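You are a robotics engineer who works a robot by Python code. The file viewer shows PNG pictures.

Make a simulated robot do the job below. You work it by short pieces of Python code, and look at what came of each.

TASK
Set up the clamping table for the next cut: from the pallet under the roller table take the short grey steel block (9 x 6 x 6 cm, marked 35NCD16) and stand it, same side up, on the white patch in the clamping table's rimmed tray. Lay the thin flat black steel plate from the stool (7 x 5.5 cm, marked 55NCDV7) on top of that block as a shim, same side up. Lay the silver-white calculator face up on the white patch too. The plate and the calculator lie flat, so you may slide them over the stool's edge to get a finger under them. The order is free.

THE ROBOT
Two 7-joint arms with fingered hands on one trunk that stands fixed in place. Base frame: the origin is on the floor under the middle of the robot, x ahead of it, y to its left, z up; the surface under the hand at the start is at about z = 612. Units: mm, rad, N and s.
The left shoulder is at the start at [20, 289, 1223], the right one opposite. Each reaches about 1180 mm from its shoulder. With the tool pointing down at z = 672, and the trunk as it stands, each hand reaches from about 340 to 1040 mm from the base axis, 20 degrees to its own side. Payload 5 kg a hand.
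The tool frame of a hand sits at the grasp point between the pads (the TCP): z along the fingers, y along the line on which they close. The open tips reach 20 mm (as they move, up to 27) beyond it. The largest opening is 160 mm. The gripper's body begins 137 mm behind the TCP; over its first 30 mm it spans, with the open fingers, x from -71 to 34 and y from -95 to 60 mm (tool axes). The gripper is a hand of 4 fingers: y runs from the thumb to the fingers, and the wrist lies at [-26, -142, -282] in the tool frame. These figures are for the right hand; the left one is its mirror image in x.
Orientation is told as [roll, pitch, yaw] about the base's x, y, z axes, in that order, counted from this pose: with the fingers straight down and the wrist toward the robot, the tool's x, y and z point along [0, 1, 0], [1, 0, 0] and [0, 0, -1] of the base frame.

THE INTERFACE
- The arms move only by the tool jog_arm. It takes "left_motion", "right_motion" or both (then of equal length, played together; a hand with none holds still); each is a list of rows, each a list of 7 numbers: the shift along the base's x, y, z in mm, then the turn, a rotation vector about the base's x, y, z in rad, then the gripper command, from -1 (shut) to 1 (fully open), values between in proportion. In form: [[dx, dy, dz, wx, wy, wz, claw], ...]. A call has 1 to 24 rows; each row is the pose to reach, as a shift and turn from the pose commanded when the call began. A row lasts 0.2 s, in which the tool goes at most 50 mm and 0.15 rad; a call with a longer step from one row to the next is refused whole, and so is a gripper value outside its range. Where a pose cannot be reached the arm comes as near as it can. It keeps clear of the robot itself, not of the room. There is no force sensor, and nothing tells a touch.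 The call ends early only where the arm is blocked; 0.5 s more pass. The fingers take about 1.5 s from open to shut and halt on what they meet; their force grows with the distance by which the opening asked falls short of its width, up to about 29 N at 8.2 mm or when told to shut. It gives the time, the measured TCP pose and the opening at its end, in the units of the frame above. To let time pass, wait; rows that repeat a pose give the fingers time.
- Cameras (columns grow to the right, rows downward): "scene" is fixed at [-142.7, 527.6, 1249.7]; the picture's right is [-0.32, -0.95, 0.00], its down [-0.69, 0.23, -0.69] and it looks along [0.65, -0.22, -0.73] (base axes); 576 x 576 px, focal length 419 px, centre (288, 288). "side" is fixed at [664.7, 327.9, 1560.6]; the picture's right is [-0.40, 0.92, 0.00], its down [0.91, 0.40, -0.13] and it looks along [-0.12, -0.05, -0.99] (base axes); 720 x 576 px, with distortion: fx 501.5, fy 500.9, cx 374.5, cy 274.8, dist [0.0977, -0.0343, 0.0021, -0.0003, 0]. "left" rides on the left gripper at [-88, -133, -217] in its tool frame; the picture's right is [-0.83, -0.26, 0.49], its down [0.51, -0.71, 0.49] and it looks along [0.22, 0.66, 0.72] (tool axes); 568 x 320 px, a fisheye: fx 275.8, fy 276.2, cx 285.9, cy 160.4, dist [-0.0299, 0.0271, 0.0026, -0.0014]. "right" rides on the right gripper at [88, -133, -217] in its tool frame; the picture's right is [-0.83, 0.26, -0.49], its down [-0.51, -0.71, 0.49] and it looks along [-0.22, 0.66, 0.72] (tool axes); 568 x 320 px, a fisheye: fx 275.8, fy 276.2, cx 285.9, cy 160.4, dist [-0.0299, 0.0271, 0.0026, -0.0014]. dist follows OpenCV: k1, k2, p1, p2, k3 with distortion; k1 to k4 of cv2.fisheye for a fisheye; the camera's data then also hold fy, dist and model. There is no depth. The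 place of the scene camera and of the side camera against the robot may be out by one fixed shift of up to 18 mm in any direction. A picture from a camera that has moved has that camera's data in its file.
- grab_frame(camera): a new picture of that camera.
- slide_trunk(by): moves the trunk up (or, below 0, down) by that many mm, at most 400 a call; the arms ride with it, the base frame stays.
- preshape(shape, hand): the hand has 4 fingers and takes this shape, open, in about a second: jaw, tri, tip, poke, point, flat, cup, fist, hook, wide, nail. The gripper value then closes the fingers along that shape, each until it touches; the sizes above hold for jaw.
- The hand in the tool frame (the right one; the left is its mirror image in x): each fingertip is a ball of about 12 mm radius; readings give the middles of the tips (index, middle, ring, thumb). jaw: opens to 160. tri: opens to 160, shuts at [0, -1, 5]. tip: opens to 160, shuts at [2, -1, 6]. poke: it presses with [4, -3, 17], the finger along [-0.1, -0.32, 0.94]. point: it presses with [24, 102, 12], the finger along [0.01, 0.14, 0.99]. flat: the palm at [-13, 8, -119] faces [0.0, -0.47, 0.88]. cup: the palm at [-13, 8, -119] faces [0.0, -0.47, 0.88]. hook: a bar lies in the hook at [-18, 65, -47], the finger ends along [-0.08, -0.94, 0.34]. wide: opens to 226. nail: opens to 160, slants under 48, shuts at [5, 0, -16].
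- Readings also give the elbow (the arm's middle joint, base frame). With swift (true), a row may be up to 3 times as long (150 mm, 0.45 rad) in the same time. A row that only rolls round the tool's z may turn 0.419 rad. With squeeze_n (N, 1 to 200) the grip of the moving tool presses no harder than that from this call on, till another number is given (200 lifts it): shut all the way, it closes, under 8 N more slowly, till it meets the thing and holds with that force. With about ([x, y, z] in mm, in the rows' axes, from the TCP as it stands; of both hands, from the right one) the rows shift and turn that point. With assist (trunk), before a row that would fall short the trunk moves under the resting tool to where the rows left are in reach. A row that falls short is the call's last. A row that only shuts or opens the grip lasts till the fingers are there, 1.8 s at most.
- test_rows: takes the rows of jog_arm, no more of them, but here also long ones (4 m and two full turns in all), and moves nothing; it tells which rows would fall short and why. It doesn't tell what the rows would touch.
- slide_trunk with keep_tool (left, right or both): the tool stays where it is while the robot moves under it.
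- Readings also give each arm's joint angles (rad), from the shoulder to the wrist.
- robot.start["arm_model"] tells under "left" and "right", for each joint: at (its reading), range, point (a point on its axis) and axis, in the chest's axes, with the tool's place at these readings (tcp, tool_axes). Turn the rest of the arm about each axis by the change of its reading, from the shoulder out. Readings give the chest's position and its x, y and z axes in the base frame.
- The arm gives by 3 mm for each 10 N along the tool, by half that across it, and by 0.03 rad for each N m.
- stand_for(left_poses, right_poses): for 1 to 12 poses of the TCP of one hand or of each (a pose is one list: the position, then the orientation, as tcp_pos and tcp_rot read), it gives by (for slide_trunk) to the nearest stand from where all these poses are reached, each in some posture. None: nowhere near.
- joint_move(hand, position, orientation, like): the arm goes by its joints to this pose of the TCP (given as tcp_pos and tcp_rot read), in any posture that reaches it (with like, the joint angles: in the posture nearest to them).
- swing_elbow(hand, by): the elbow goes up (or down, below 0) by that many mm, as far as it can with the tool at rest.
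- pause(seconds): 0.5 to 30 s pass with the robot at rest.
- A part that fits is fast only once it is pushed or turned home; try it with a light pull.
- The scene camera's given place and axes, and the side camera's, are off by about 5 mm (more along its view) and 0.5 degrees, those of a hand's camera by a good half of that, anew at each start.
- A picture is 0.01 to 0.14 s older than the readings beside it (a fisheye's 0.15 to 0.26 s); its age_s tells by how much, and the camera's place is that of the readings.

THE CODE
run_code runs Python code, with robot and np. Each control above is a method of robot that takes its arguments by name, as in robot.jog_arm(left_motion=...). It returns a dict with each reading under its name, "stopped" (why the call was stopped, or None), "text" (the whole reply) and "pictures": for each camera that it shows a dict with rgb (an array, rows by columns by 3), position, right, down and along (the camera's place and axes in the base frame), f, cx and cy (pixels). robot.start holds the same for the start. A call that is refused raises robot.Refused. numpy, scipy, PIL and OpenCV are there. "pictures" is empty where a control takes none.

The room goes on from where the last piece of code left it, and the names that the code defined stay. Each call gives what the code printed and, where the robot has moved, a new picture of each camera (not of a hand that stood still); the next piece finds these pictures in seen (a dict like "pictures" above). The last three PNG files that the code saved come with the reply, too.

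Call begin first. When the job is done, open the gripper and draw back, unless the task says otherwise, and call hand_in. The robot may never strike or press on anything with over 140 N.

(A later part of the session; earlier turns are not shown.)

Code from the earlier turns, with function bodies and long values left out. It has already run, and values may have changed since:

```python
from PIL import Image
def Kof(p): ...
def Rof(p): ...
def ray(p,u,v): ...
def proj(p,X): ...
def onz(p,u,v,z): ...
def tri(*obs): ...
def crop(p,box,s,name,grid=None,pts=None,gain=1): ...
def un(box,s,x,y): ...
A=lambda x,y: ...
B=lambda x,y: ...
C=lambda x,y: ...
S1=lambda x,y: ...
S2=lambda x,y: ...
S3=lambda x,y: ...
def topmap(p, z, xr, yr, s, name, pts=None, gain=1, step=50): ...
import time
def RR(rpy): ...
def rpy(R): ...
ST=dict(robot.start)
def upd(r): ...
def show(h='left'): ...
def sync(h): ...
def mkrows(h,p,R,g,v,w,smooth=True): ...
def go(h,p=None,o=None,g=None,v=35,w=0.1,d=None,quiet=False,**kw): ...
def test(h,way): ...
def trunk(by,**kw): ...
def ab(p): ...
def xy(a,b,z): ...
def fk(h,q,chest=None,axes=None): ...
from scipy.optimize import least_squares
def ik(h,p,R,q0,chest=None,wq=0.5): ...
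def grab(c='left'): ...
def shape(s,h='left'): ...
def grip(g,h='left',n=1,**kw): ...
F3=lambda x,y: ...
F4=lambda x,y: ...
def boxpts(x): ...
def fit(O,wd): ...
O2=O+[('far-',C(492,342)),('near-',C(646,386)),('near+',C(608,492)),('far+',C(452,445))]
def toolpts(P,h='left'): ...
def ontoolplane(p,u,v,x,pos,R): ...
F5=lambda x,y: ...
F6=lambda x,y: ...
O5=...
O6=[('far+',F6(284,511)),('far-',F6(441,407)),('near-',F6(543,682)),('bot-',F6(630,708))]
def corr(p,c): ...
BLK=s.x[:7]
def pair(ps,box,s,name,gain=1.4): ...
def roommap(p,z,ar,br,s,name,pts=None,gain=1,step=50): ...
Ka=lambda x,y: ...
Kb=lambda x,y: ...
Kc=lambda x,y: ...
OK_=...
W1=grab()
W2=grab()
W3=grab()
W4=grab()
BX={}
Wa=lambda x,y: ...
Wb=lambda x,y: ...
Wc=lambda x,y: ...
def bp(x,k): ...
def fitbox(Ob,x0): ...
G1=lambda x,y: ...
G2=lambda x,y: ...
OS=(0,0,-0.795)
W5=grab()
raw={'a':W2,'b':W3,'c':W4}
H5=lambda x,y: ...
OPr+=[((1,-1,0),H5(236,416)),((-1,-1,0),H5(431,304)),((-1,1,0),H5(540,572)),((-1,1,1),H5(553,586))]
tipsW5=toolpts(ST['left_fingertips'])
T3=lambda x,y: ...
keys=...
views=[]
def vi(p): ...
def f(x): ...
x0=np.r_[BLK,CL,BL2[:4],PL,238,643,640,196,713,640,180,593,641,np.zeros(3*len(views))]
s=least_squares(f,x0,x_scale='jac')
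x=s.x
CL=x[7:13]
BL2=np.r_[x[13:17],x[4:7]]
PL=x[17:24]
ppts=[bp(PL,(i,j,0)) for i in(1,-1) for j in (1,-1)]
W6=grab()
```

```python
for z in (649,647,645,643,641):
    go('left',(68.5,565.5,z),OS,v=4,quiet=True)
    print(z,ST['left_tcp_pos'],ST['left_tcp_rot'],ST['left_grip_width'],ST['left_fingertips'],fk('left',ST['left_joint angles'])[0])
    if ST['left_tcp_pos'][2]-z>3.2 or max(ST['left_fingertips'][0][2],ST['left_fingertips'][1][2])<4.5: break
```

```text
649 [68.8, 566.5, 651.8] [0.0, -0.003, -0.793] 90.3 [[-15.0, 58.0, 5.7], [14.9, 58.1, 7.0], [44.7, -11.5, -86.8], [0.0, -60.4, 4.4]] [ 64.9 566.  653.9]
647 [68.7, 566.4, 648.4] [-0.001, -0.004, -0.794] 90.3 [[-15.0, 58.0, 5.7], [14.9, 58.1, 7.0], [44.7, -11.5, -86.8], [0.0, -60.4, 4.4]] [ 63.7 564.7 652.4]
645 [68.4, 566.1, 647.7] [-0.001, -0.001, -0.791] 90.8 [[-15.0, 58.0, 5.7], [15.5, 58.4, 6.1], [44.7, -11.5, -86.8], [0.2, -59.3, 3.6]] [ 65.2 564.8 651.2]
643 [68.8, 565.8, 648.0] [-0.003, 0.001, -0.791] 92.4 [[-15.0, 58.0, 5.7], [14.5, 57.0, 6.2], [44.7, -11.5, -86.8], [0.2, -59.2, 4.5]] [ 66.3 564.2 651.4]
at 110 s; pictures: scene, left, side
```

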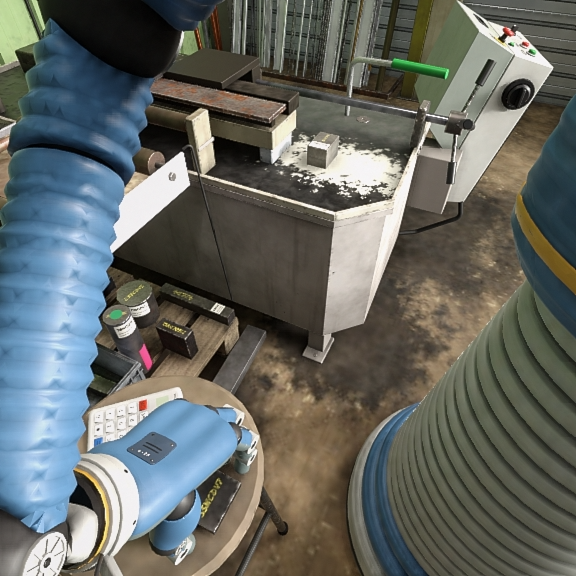

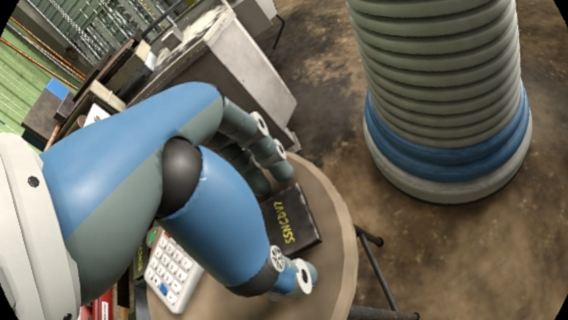

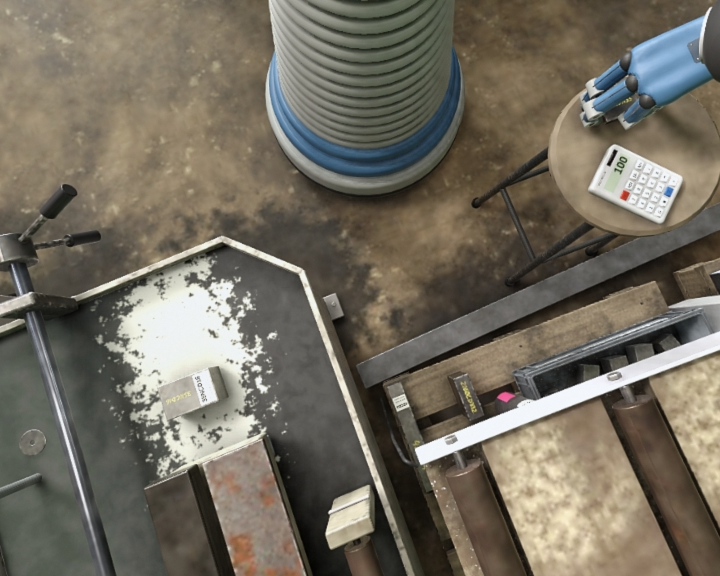

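```python
go('left',(68.5,565.5,647),OS,v=4)
grip(-1,n=4,squeeze_n=12); show()
time.sleep(0.3); W7=grab()
go('left',d=(0,0,20),v=4); time.sleep(0.5); W8=grab()
pair([W7,W8],(230,140,350,300),6,'a.png')
crop(grab('scene'),(140,410,290,570),6,'b.png',grid=20,gain=1.3)
```

```text
left t 110.4 pos [ 68.  566.6 649.3] rot [0.001, -0.004, -0.793] w 92.9 stop None | cmd [ 68.5 565.5 647. ] [0.0, 0.0, -0.795]
   q [0.88, 0.532, -0.457, 1.653, -1.049, 1.66, -0.34] elbow [291.1, 531.1, 1158.3] chest [6.5, -0.5, 1422.1] tips [[-15.0, 58.0, 5.7], [15.0, 57.6, 6.8], [44.7, -11.5, -86.8], [0.3, -60.5, 5.7]]
g -1 w 65.0 [[-15.1, 43.7, 6.1], [14.7, 43.9, 5.0], [44.7, -7.9, -102.1], [-0.1, -45.8, 3.5]] None
left t 112.7 pos [ 68.1 566.3 649.1] rot [0.001, -0.003, -0.792] w 65.0 stop None | cmd [ 68.5 565.5 647. ] [0.0, 0.0, -0.795]
   q [0.881, 0.531, -0.459, 1.656, -1.049, 1.658, -0.34] elbow [294.8, 529.7, 1160.8] chest [6.6, -0.5, 1422.1] tips [[-15.1, 43.7, 6.1], [14.7, 43.9, 5.0], [44.7, -7.9, -102.1], [-0.1, -45.8, 3.5]]
left t 114.8 pos [ 69.1 566.3 669.5] rot [0.0, -0.004, -0.794] w 28.4 stop None | cmd [ 68.5 565.5 667. ] [0.0, 0.0, -0.795]
   q [0.913, 0.532, -0.489, 1.707, -1.066, 1.682, -0.36] elbow [300.7, 526.8, 1169.4] chest [6.7, -0.4, 1422.1] tips [[-15.3, 23.8, 6.7], [15.6, 26.0, 6.2], [43.3, -11.0, -85.8], [-0.1, -30.3, 5.4]]
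at 115 s; pictures: scene, left, side, a.png, b.png
```

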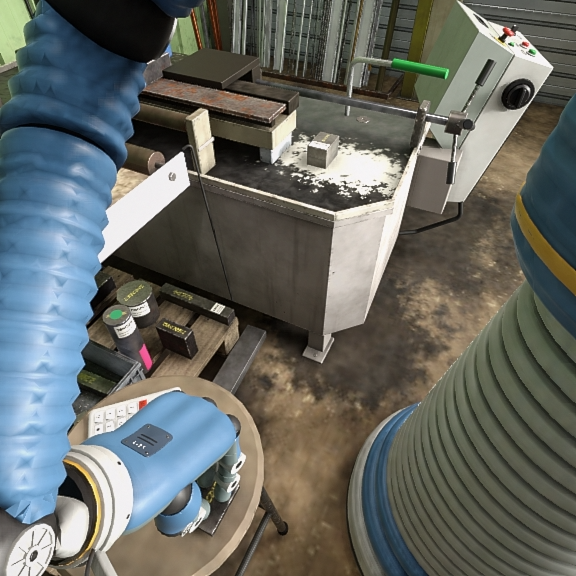

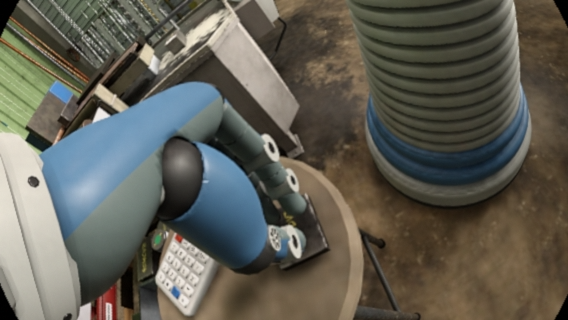

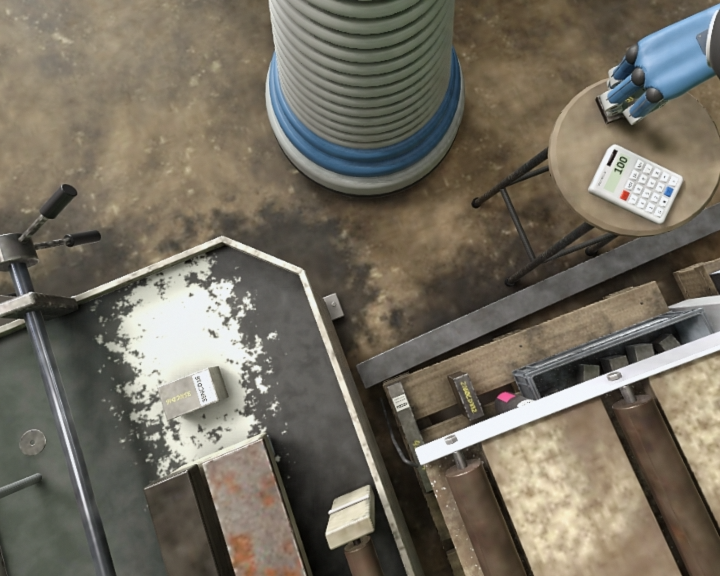

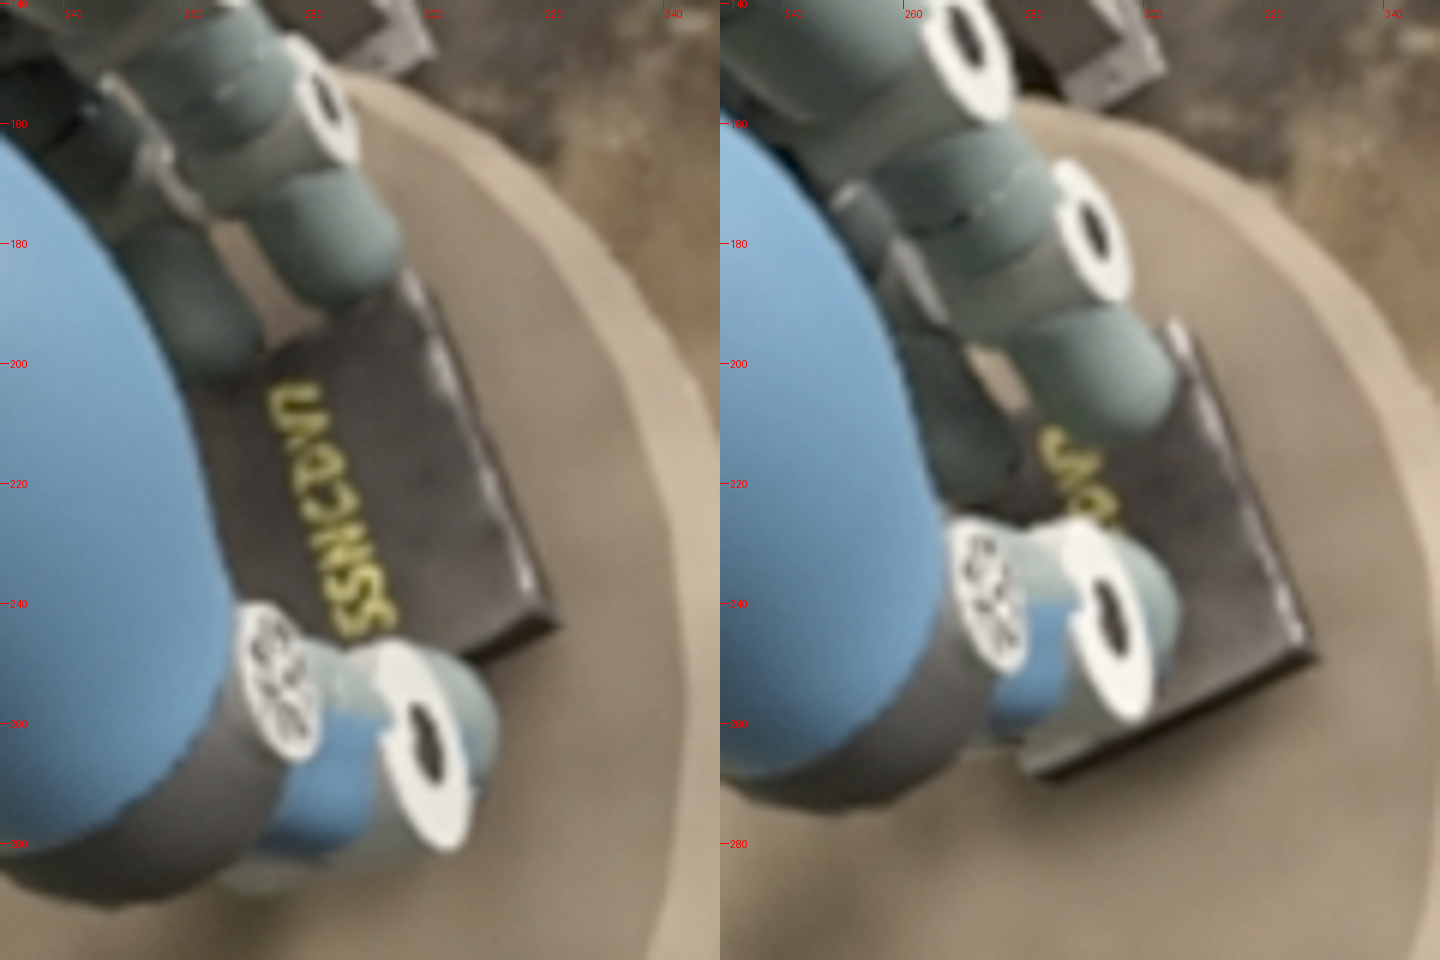

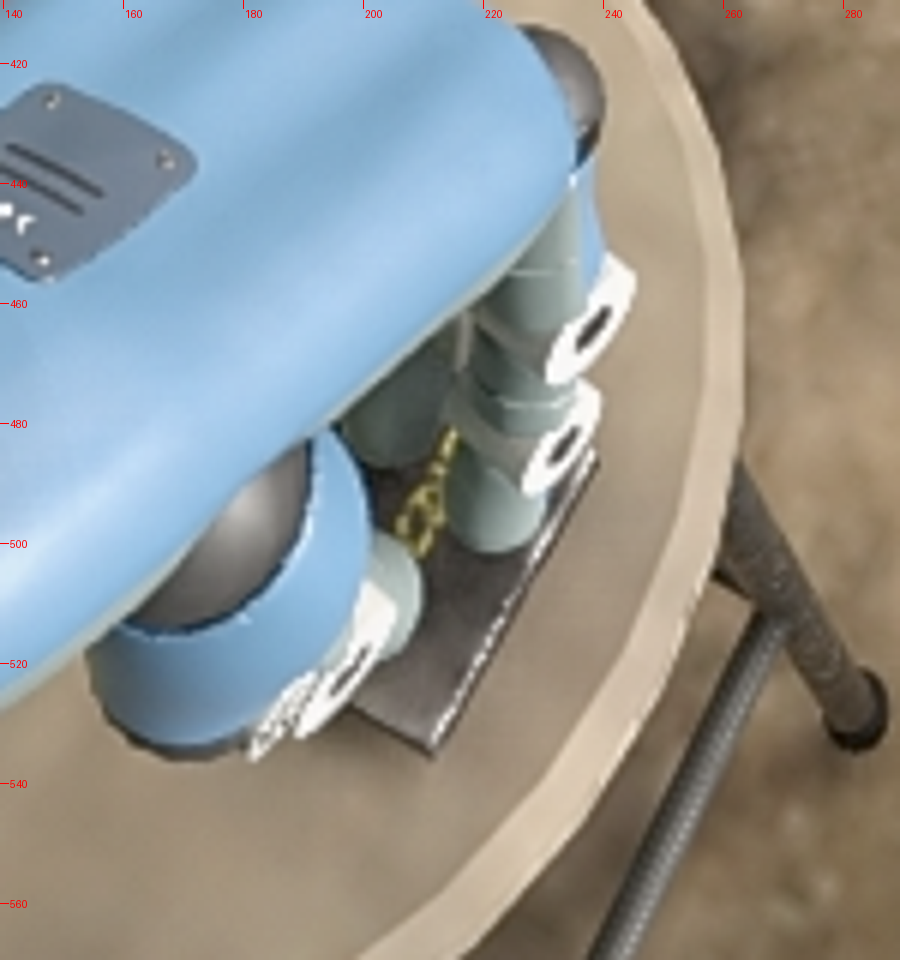

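```python
go('left',(68.5,565.5,700),OS,g=0.3,v=15)
go('left',(130,570,730),OS,v=25); time.sleep(0.4); W9=grab()
for nm,K in zip('abc',(W9,W2,W4)):
    topmap(corr(K,CL),630,(-30,310),(460,800),3,nm+'.png',step=20,gain=1.2)
```

```text
left t 116.9 pos [ 68.2 564.4 701.5] rot [0.0, -0.002, -0.794] w 102.8 stop None | cmd [ 68.5 565.5 700. ] [0.0, 0.0, -0.795]
   q [0.965, 0.536, -0.539, 1.789, -1.098, 1.721, -0.389] elbow [311.3, 534.0, 1184.5] chest [6.7, -0.5, 1422.1] tips [[-14.6, 64.3, 5.9], [14.8, 63.6, 5.6], [43.3, -11.0, -85.8], [0.3, -66.5, 5.0]]
left t 118.5 pos [129.  570.2 731.5] rot [-0.001, -0.002, -0.794] w 102.6 stop None | cmd [130. 570. 730.] [0.0, 0.0, -0.795]
   q [1.114, 0.487, -0.634, 1.85, -1.126, 1.698, -0.318] elbow [356.2, 517.0, 1228.0] chest [6.3, 1.1, 1422.2] tips [[-14.6, 64.3, 5.9], [14.8, 63.6, 5.6], [43.3, -11.0, -85.8], [0.3, -66.5, 5.0]]
at 119 s; pictures: scene, left, side, a.png, b.png, c.png
```

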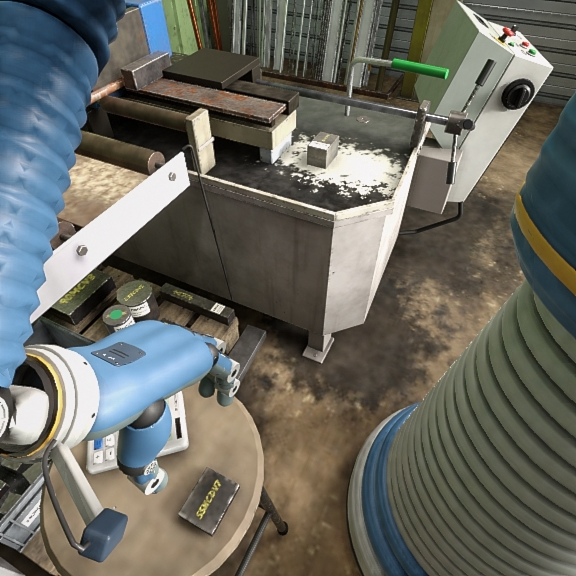

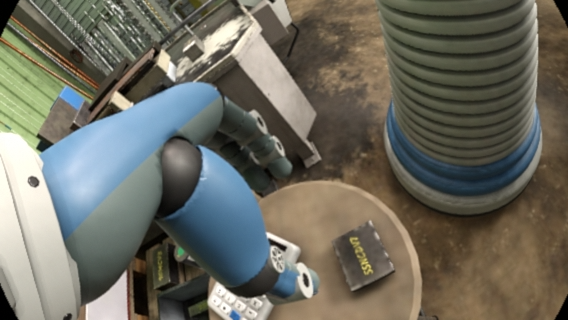

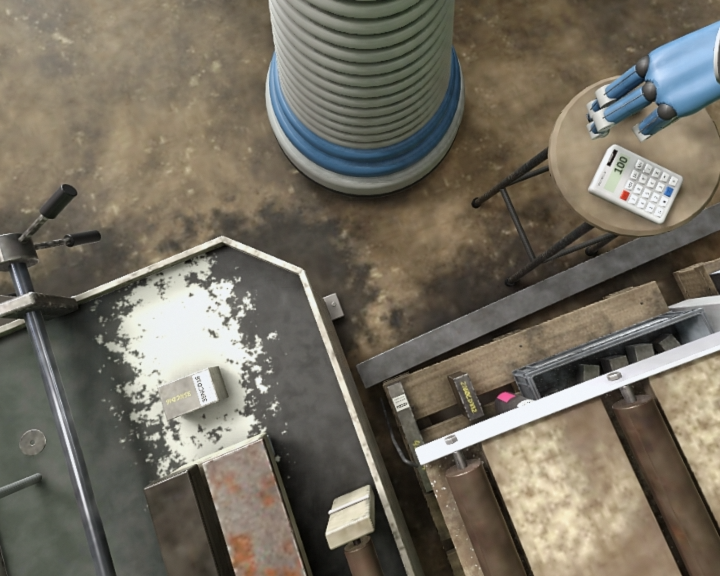

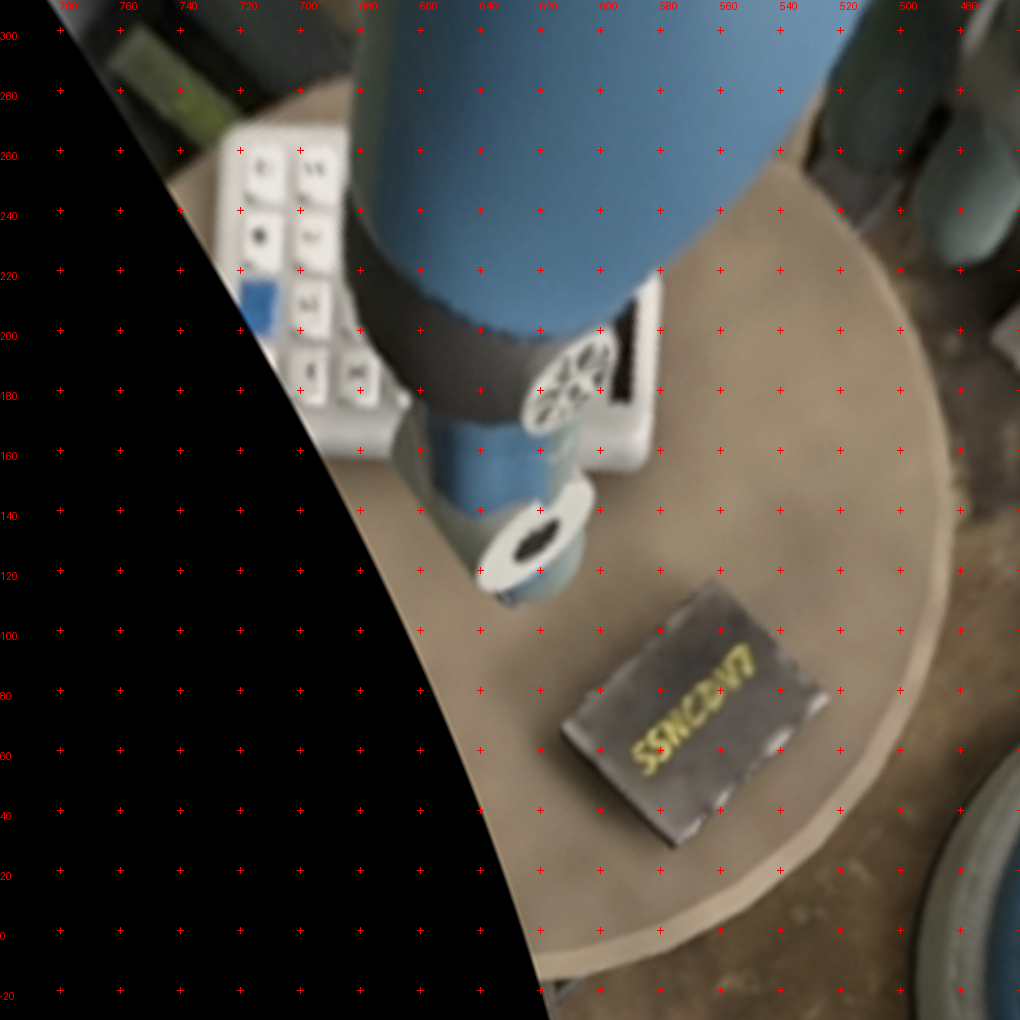

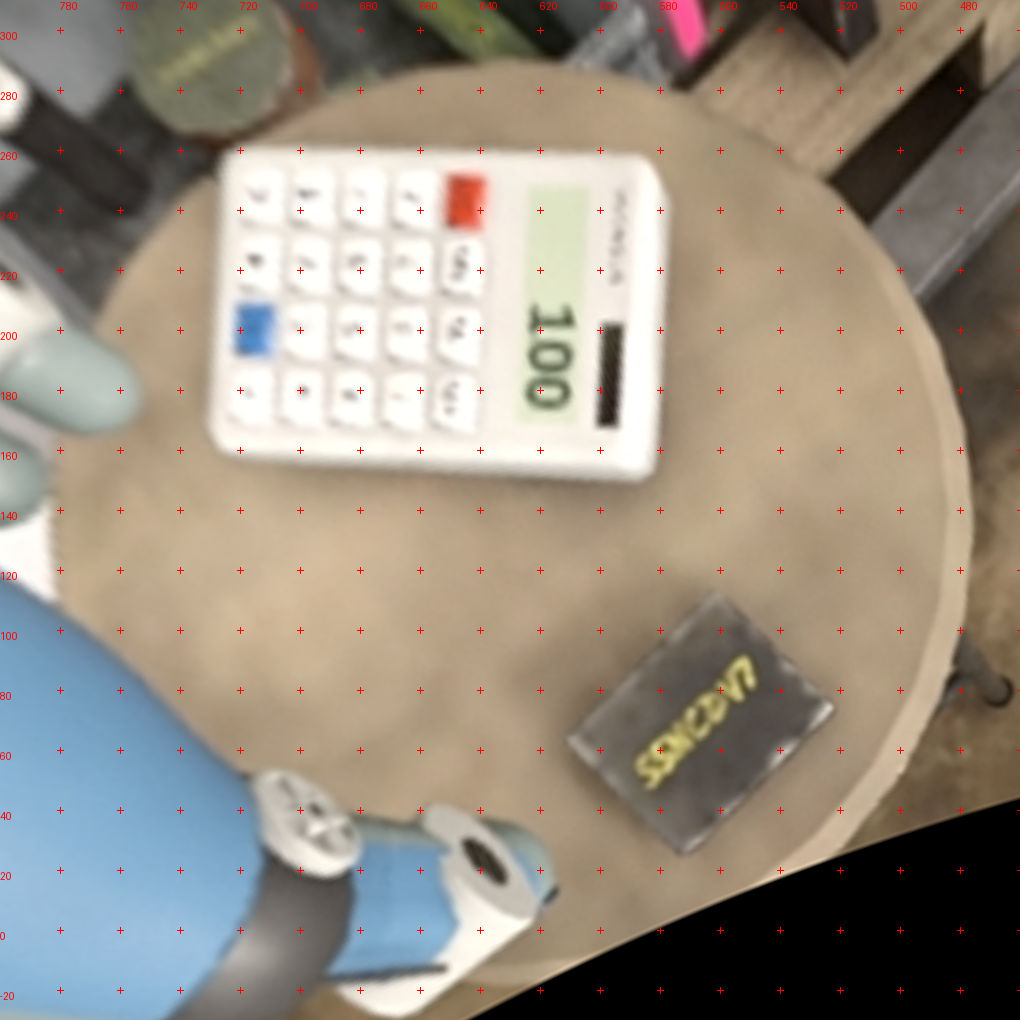

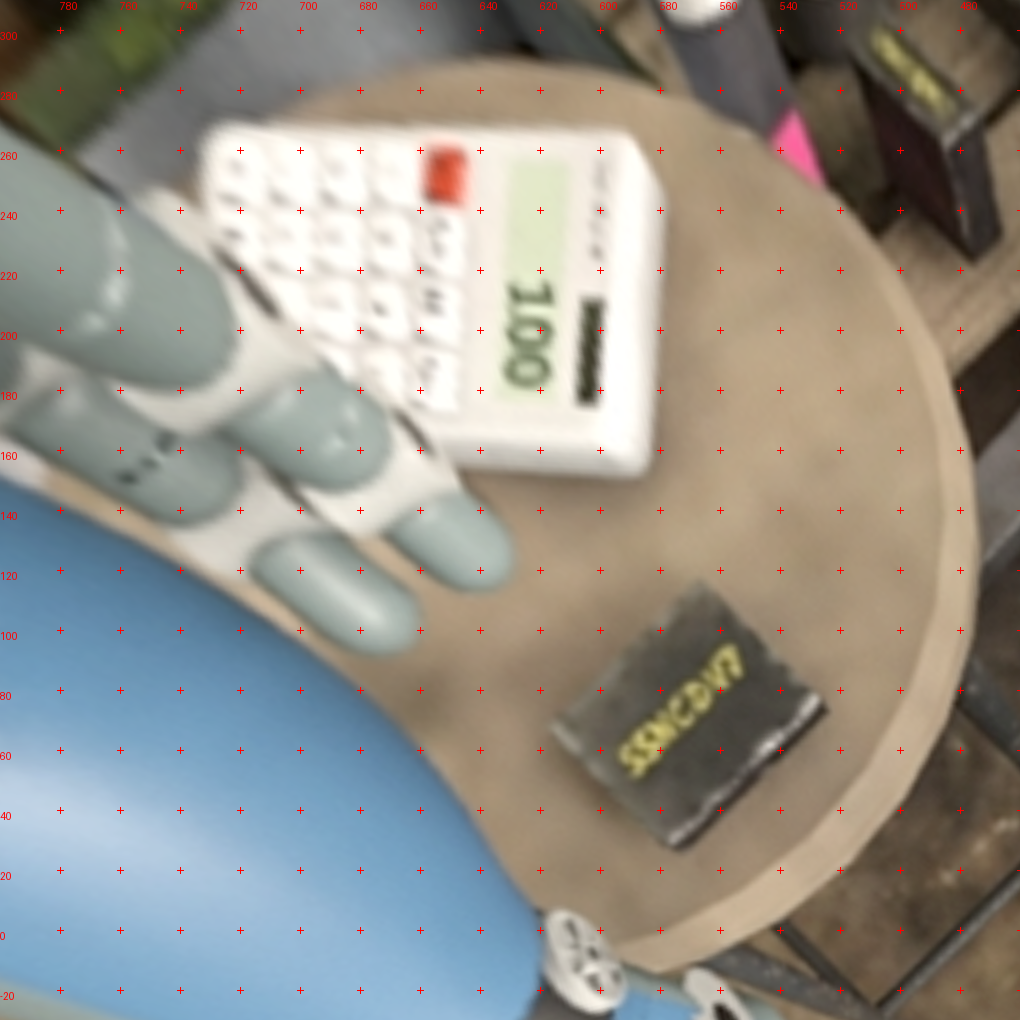

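```python
OC=(0,0,-0.03)
go('left',(202,640,720),OC,g=0.55); time.sleep(0.4); C1=grab()
go('left',(202,640,675),OC,v=12); time.sleep(0.4); C2=grab()
tp=toolpts(ST['left_fingertips'])
i1=topmap(corr(C1,CL),630,(120,300),(550,750),4,None,step=20,pts=tp); i2=topmap(corr(C2,CL),630,(120,300),(550,750),4,None,step=20,pts=tp)
Image.fromarray(np.hstack([np.array(i) for i in (i1,i2)])).save('a.png')
i1=topmap(corr(C1,CL),642,(120,300),(550,750),4,None,step=20,pts=tp); i2=topmap(corr(C2,CL),642,(120,300),(550,750),4,None,step=20,pts=tp)
Image.fromarray(np.hstack([np.array(i) for i in (i1,i2)])).save('b.png')
crop(C2,(220,120,400,320),5,'c.png',grid=20)
```

```text
left t 121.0 pos [201.9 641.  720.9] rot [-0.004, -0.001, -0.031] w 124.2 stop None | cmd [202. 640. 720.] [0.0, 0.0, -0.03]
   q [1.274, 0.663, -0.49, 1.869, -0.822, 1.494, 0.154] elbow [339.3, 575.8, 1292.7] chest [5.7, 0.4, 1420.3] tips [[-14.6, 74.5, 6.6], [15.2, 73.9, 6.4], [43.3, -11.0, -85.8], [-0.4, -75.2, 4.9]]
left t 122.5 pos [202.3 639.7 677.3] rot [-0.004, -0.003, -0.033] w 124.2 stop None | cmd [202. 640. 675.] [0.0, 0.0, -0.03]
   q [1.176, 0.667, -0.394, 1.763, -0.787, 1.452, 0.159] elbow [324.1, 574.4, 1258.8] chest [5.6, 0.4, 1420.3] tips [[-14.6, 74.5, 6.6], [15.2, 73.9, 6.4], [43.3, -11.0, -85.8], [-0.4, -75.2, 4.9]]
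at 123 s; pictures: scene, left, side, a.png, b.png, c.png
```

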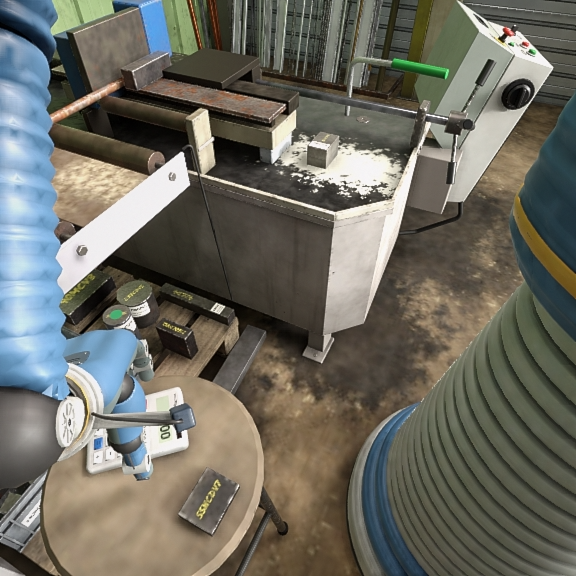

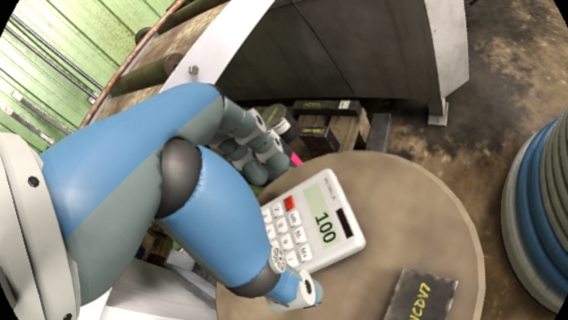

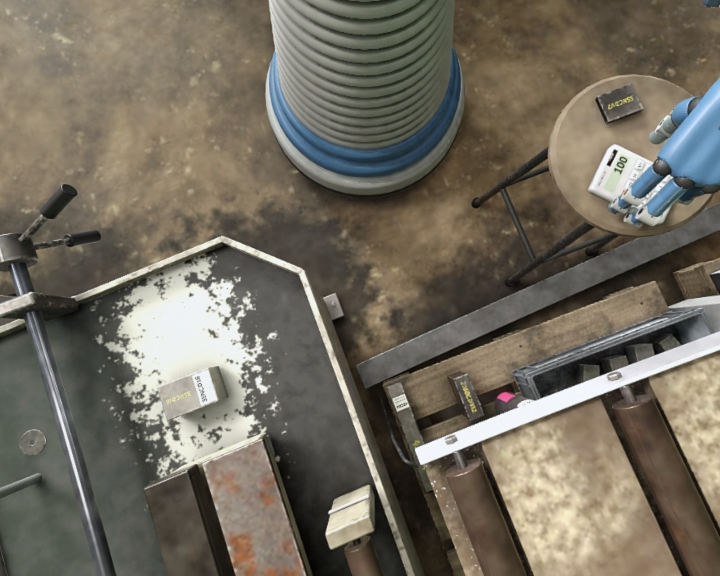

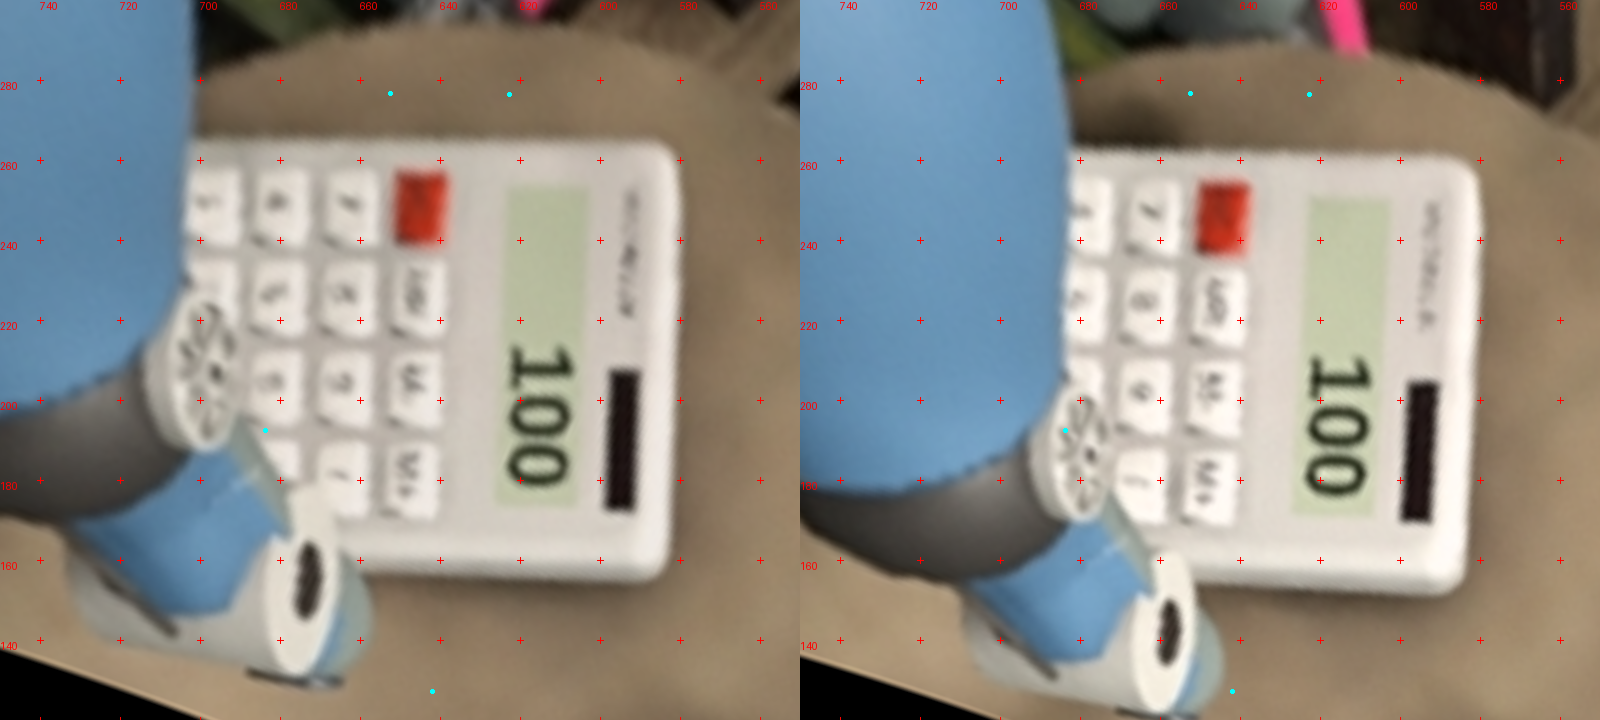

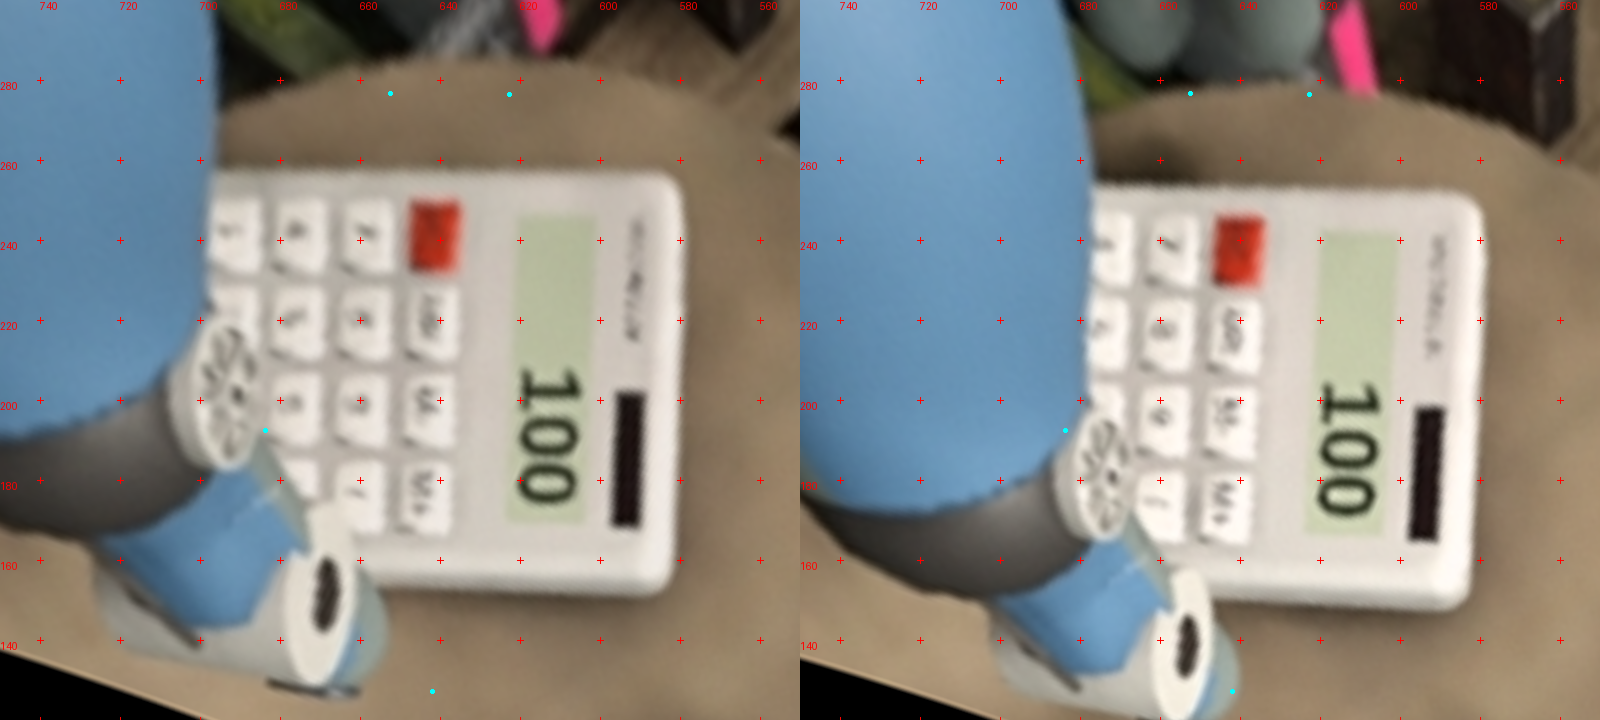

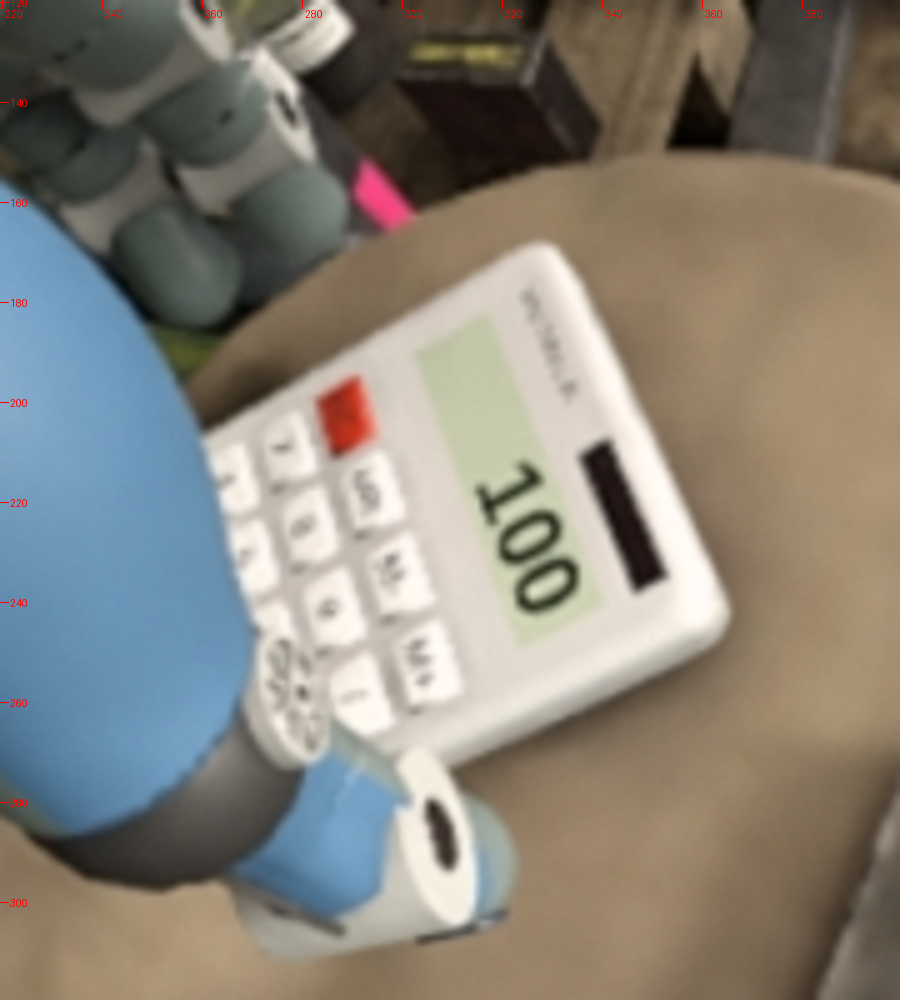

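```python
go('left',(205,636,655),OC,v=8)
for z in (650,648,646.5):
    go('left',(205,636,z),OC,v=4,quiet=True)
    print(z,ST['left_tcp_pos'],ST['left_tcp_rot'],ST['left_grip_width'],ST['left_fingertips'])
time.sleep(0.3); C3=grab()
def gw(w): return w/80-1
grip(gw(106),squeeze_n=20); grip(gw(93),n=3); show()
time.sleep(0.3); C4=grab()
pair([C3,C4],(220,130,390,310),5,'a.png',gain=1)
```

```text
left t 123.9 pos [204.8 636.3 657.3] rot [-0.002, -0.003, -0.031] w 124.2 stop None | cmd [205. 636. 655.] [0.0, 0.0, -0.03]
   q [1.138, 0.66, -0.353, 1.721, -0.764, 1.429, 0.159] elbow [321.5, 573.9, 1247.8] chest [5.6, 0.3, 1420.3] tips [[-14.6, 74.5, 6.6], [15.2, 73.9, 6.4], [43.3, -11.0, -85.8], [-0.4, -75.2, 4.9]]
650 [204.8, 637.5, 651.6] [-0.002, -0.003, -0.033] 124.2 [[-14.6, 74.5, 6.6], [15.2, 73.9, 6.4], [43.3, -11.0, -85.8], [-0.4, -75.2, 4.9]]
648 [204.6, 637.3, 649.6] [-0.002, -0.003, -0.033] 124.2 [[-14.6, 74.5, 6.6], [15.2, 73.9, 6.4], [43.3, -11.0, -85.8], [-0.4, -75.2, 4.9]]
646.5 [205.0, 637.0, 649.2] [-0.002, -0.004, -0.032] 123.9 [[-14.6, 74.5, 6.6], [15.2, 73.9, 6.4], [43.3, -11.0, -85.8], [-0.4, -75.2, 4.9]]
g 0.32499999999999996 w 107.3 [[-15.1, 66.3, 7.0], [15.1, 65.8, 5.9], [43.8, -10.4, -87.1], [-0.8, -67.9, 4.4]] None
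g 0.1625000000000001 w 95.1 [[-14.8, 58.5, 5.6], [15.6, 59.6, 5.8], [44.0, -9.7, -99.3], [0.2, -61.6, 5.4]] None
left t 129.1 pos [204.9 637.6 648.9] rot [-0.002, -0.004, -0.034] w 95.1 stop None | cmd [205.  636.  646.5] [0.0, 0.0, -0.03]
   q [1.117, 0.658, -0.335, 1.698, -0.757, 1.424, 0.161] elbow [317.7, 573.5, 1238.2] chest [5.5, 0.1, 1420.3] tips [[-14.8, 58.5, 5.6], [15.6, 59.6, 5.8], [44.0, -9.7, -99.3], [0.2, -61.6, 5.4]]
at 129 s; pictures: scene, left, side, a.png
```

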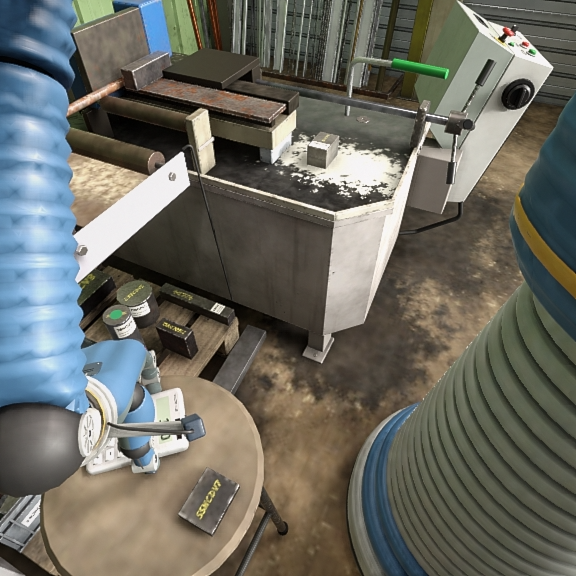

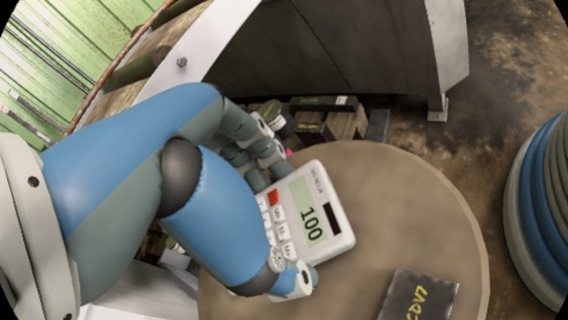

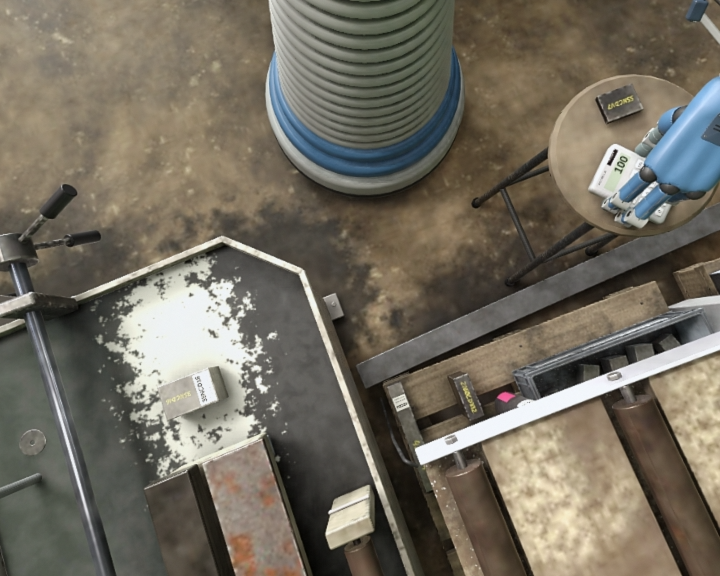

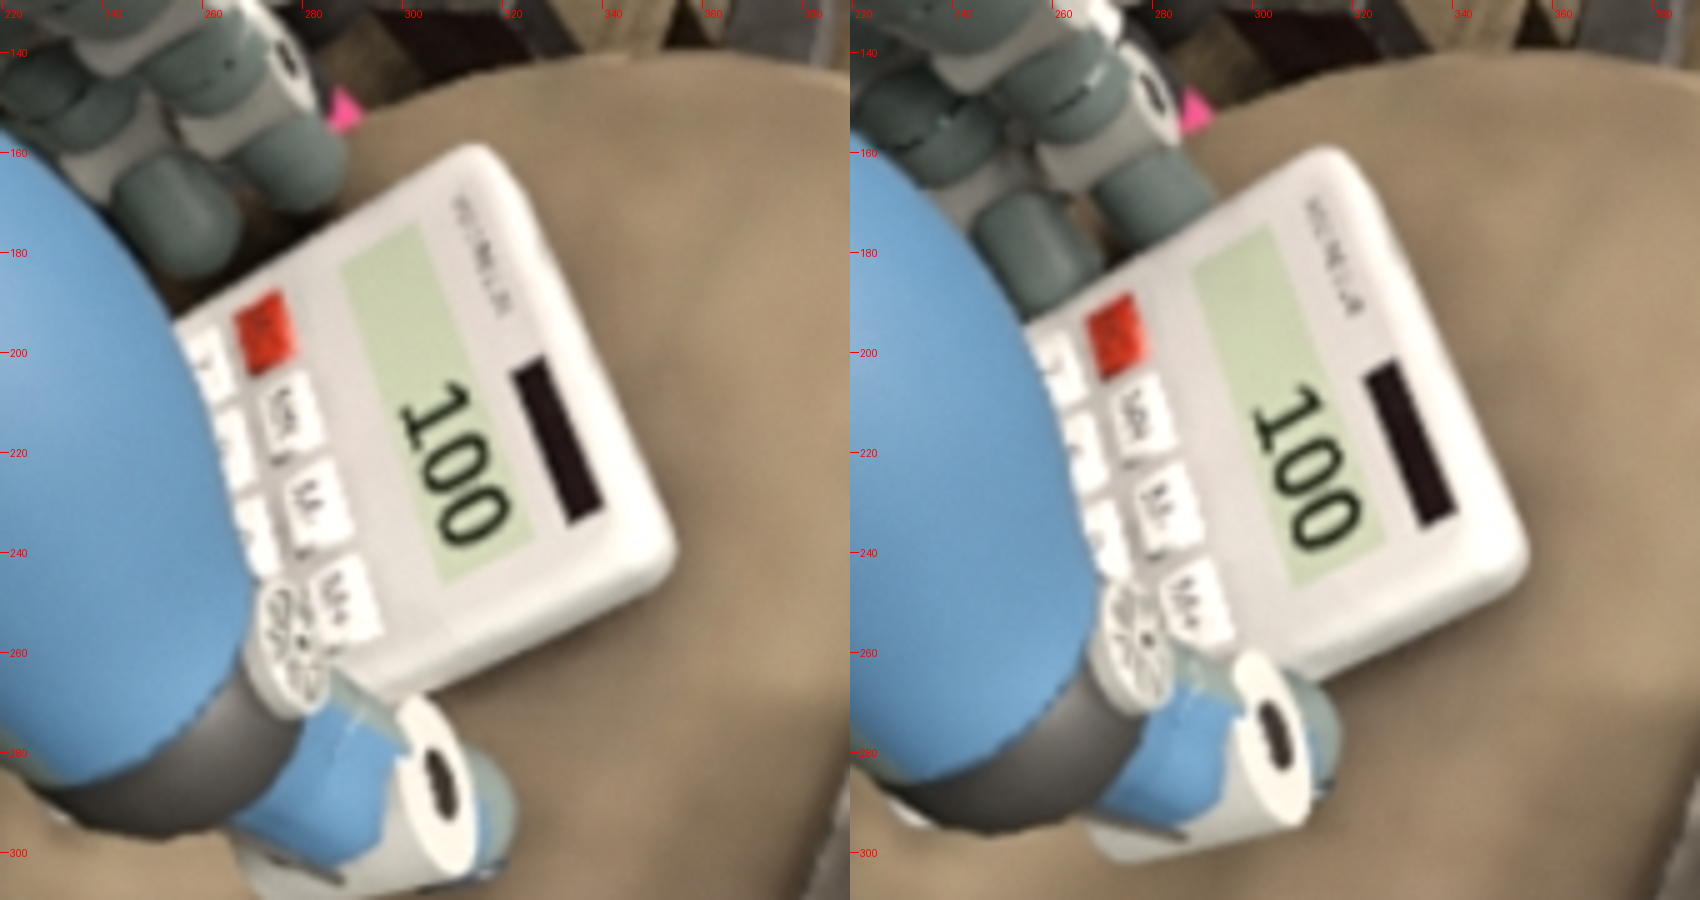

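```python
grip(gw(89),n=2); C5=grab()
go('left',d=(0,0,14),v=3); time.sleep(0.5); C6=grab()
upd(robot.pause(seconds=3)); show(); C7=grab()
pair([C5,C6,C7],(230,140,380,300),4,'a.png',gain=1)
crop(grab('side'),(570,120,700,250),7,'b.png')
```

```text
g 0.11250000000000004 w 94.2 [[-14.8, 58.0, 7.1], [15.6, 59.6, 5.8], [45.1, -6.7, -103.4], [0.2, -61.6, 5.4]] None
left t 131.5 pos [204.7 636.3 661. ] rot [-0.003, -0.002, -0.033] w 94.0 stop None | cmd [205.  636.  660.5] [0.0, 0.0, -0.03]
   q [1.148, 0.66, -0.36, 1.733, -0.768, 1.433, 0.157] elbow [321.6, 573.5, 1250.6] chest [5.6, 0.4, 1420.3] tips [[-14.9, 58.2, 6.5], [15.6, 59.6, 5.8], [45.1, -6.7, -103.4], [0.2, -61.6, 5.4]]
left t 134.5 pos [204.8 636.1 661.1] rot [-0.003, -0.002, -0.033] w 94.0 stop None | cmd [205.  636.  660.5] [0.0, 0.0, -0.03]
   q [1.148, 0.66, -0.36, 1.733, -0.77, 1.433, 0.157] elbow [321.6, 573.5, 1250.6] chest [5.6, 0.4, 1420.3] tips [[-14.9, 58.2, 6.5], [15.6, 59.6, 5.8], [45.1, -7.4, -103.6], [-1.2, -62.5, 4.8]]
at 134 s; pictures: scene, left, side, a.png, b.png
```

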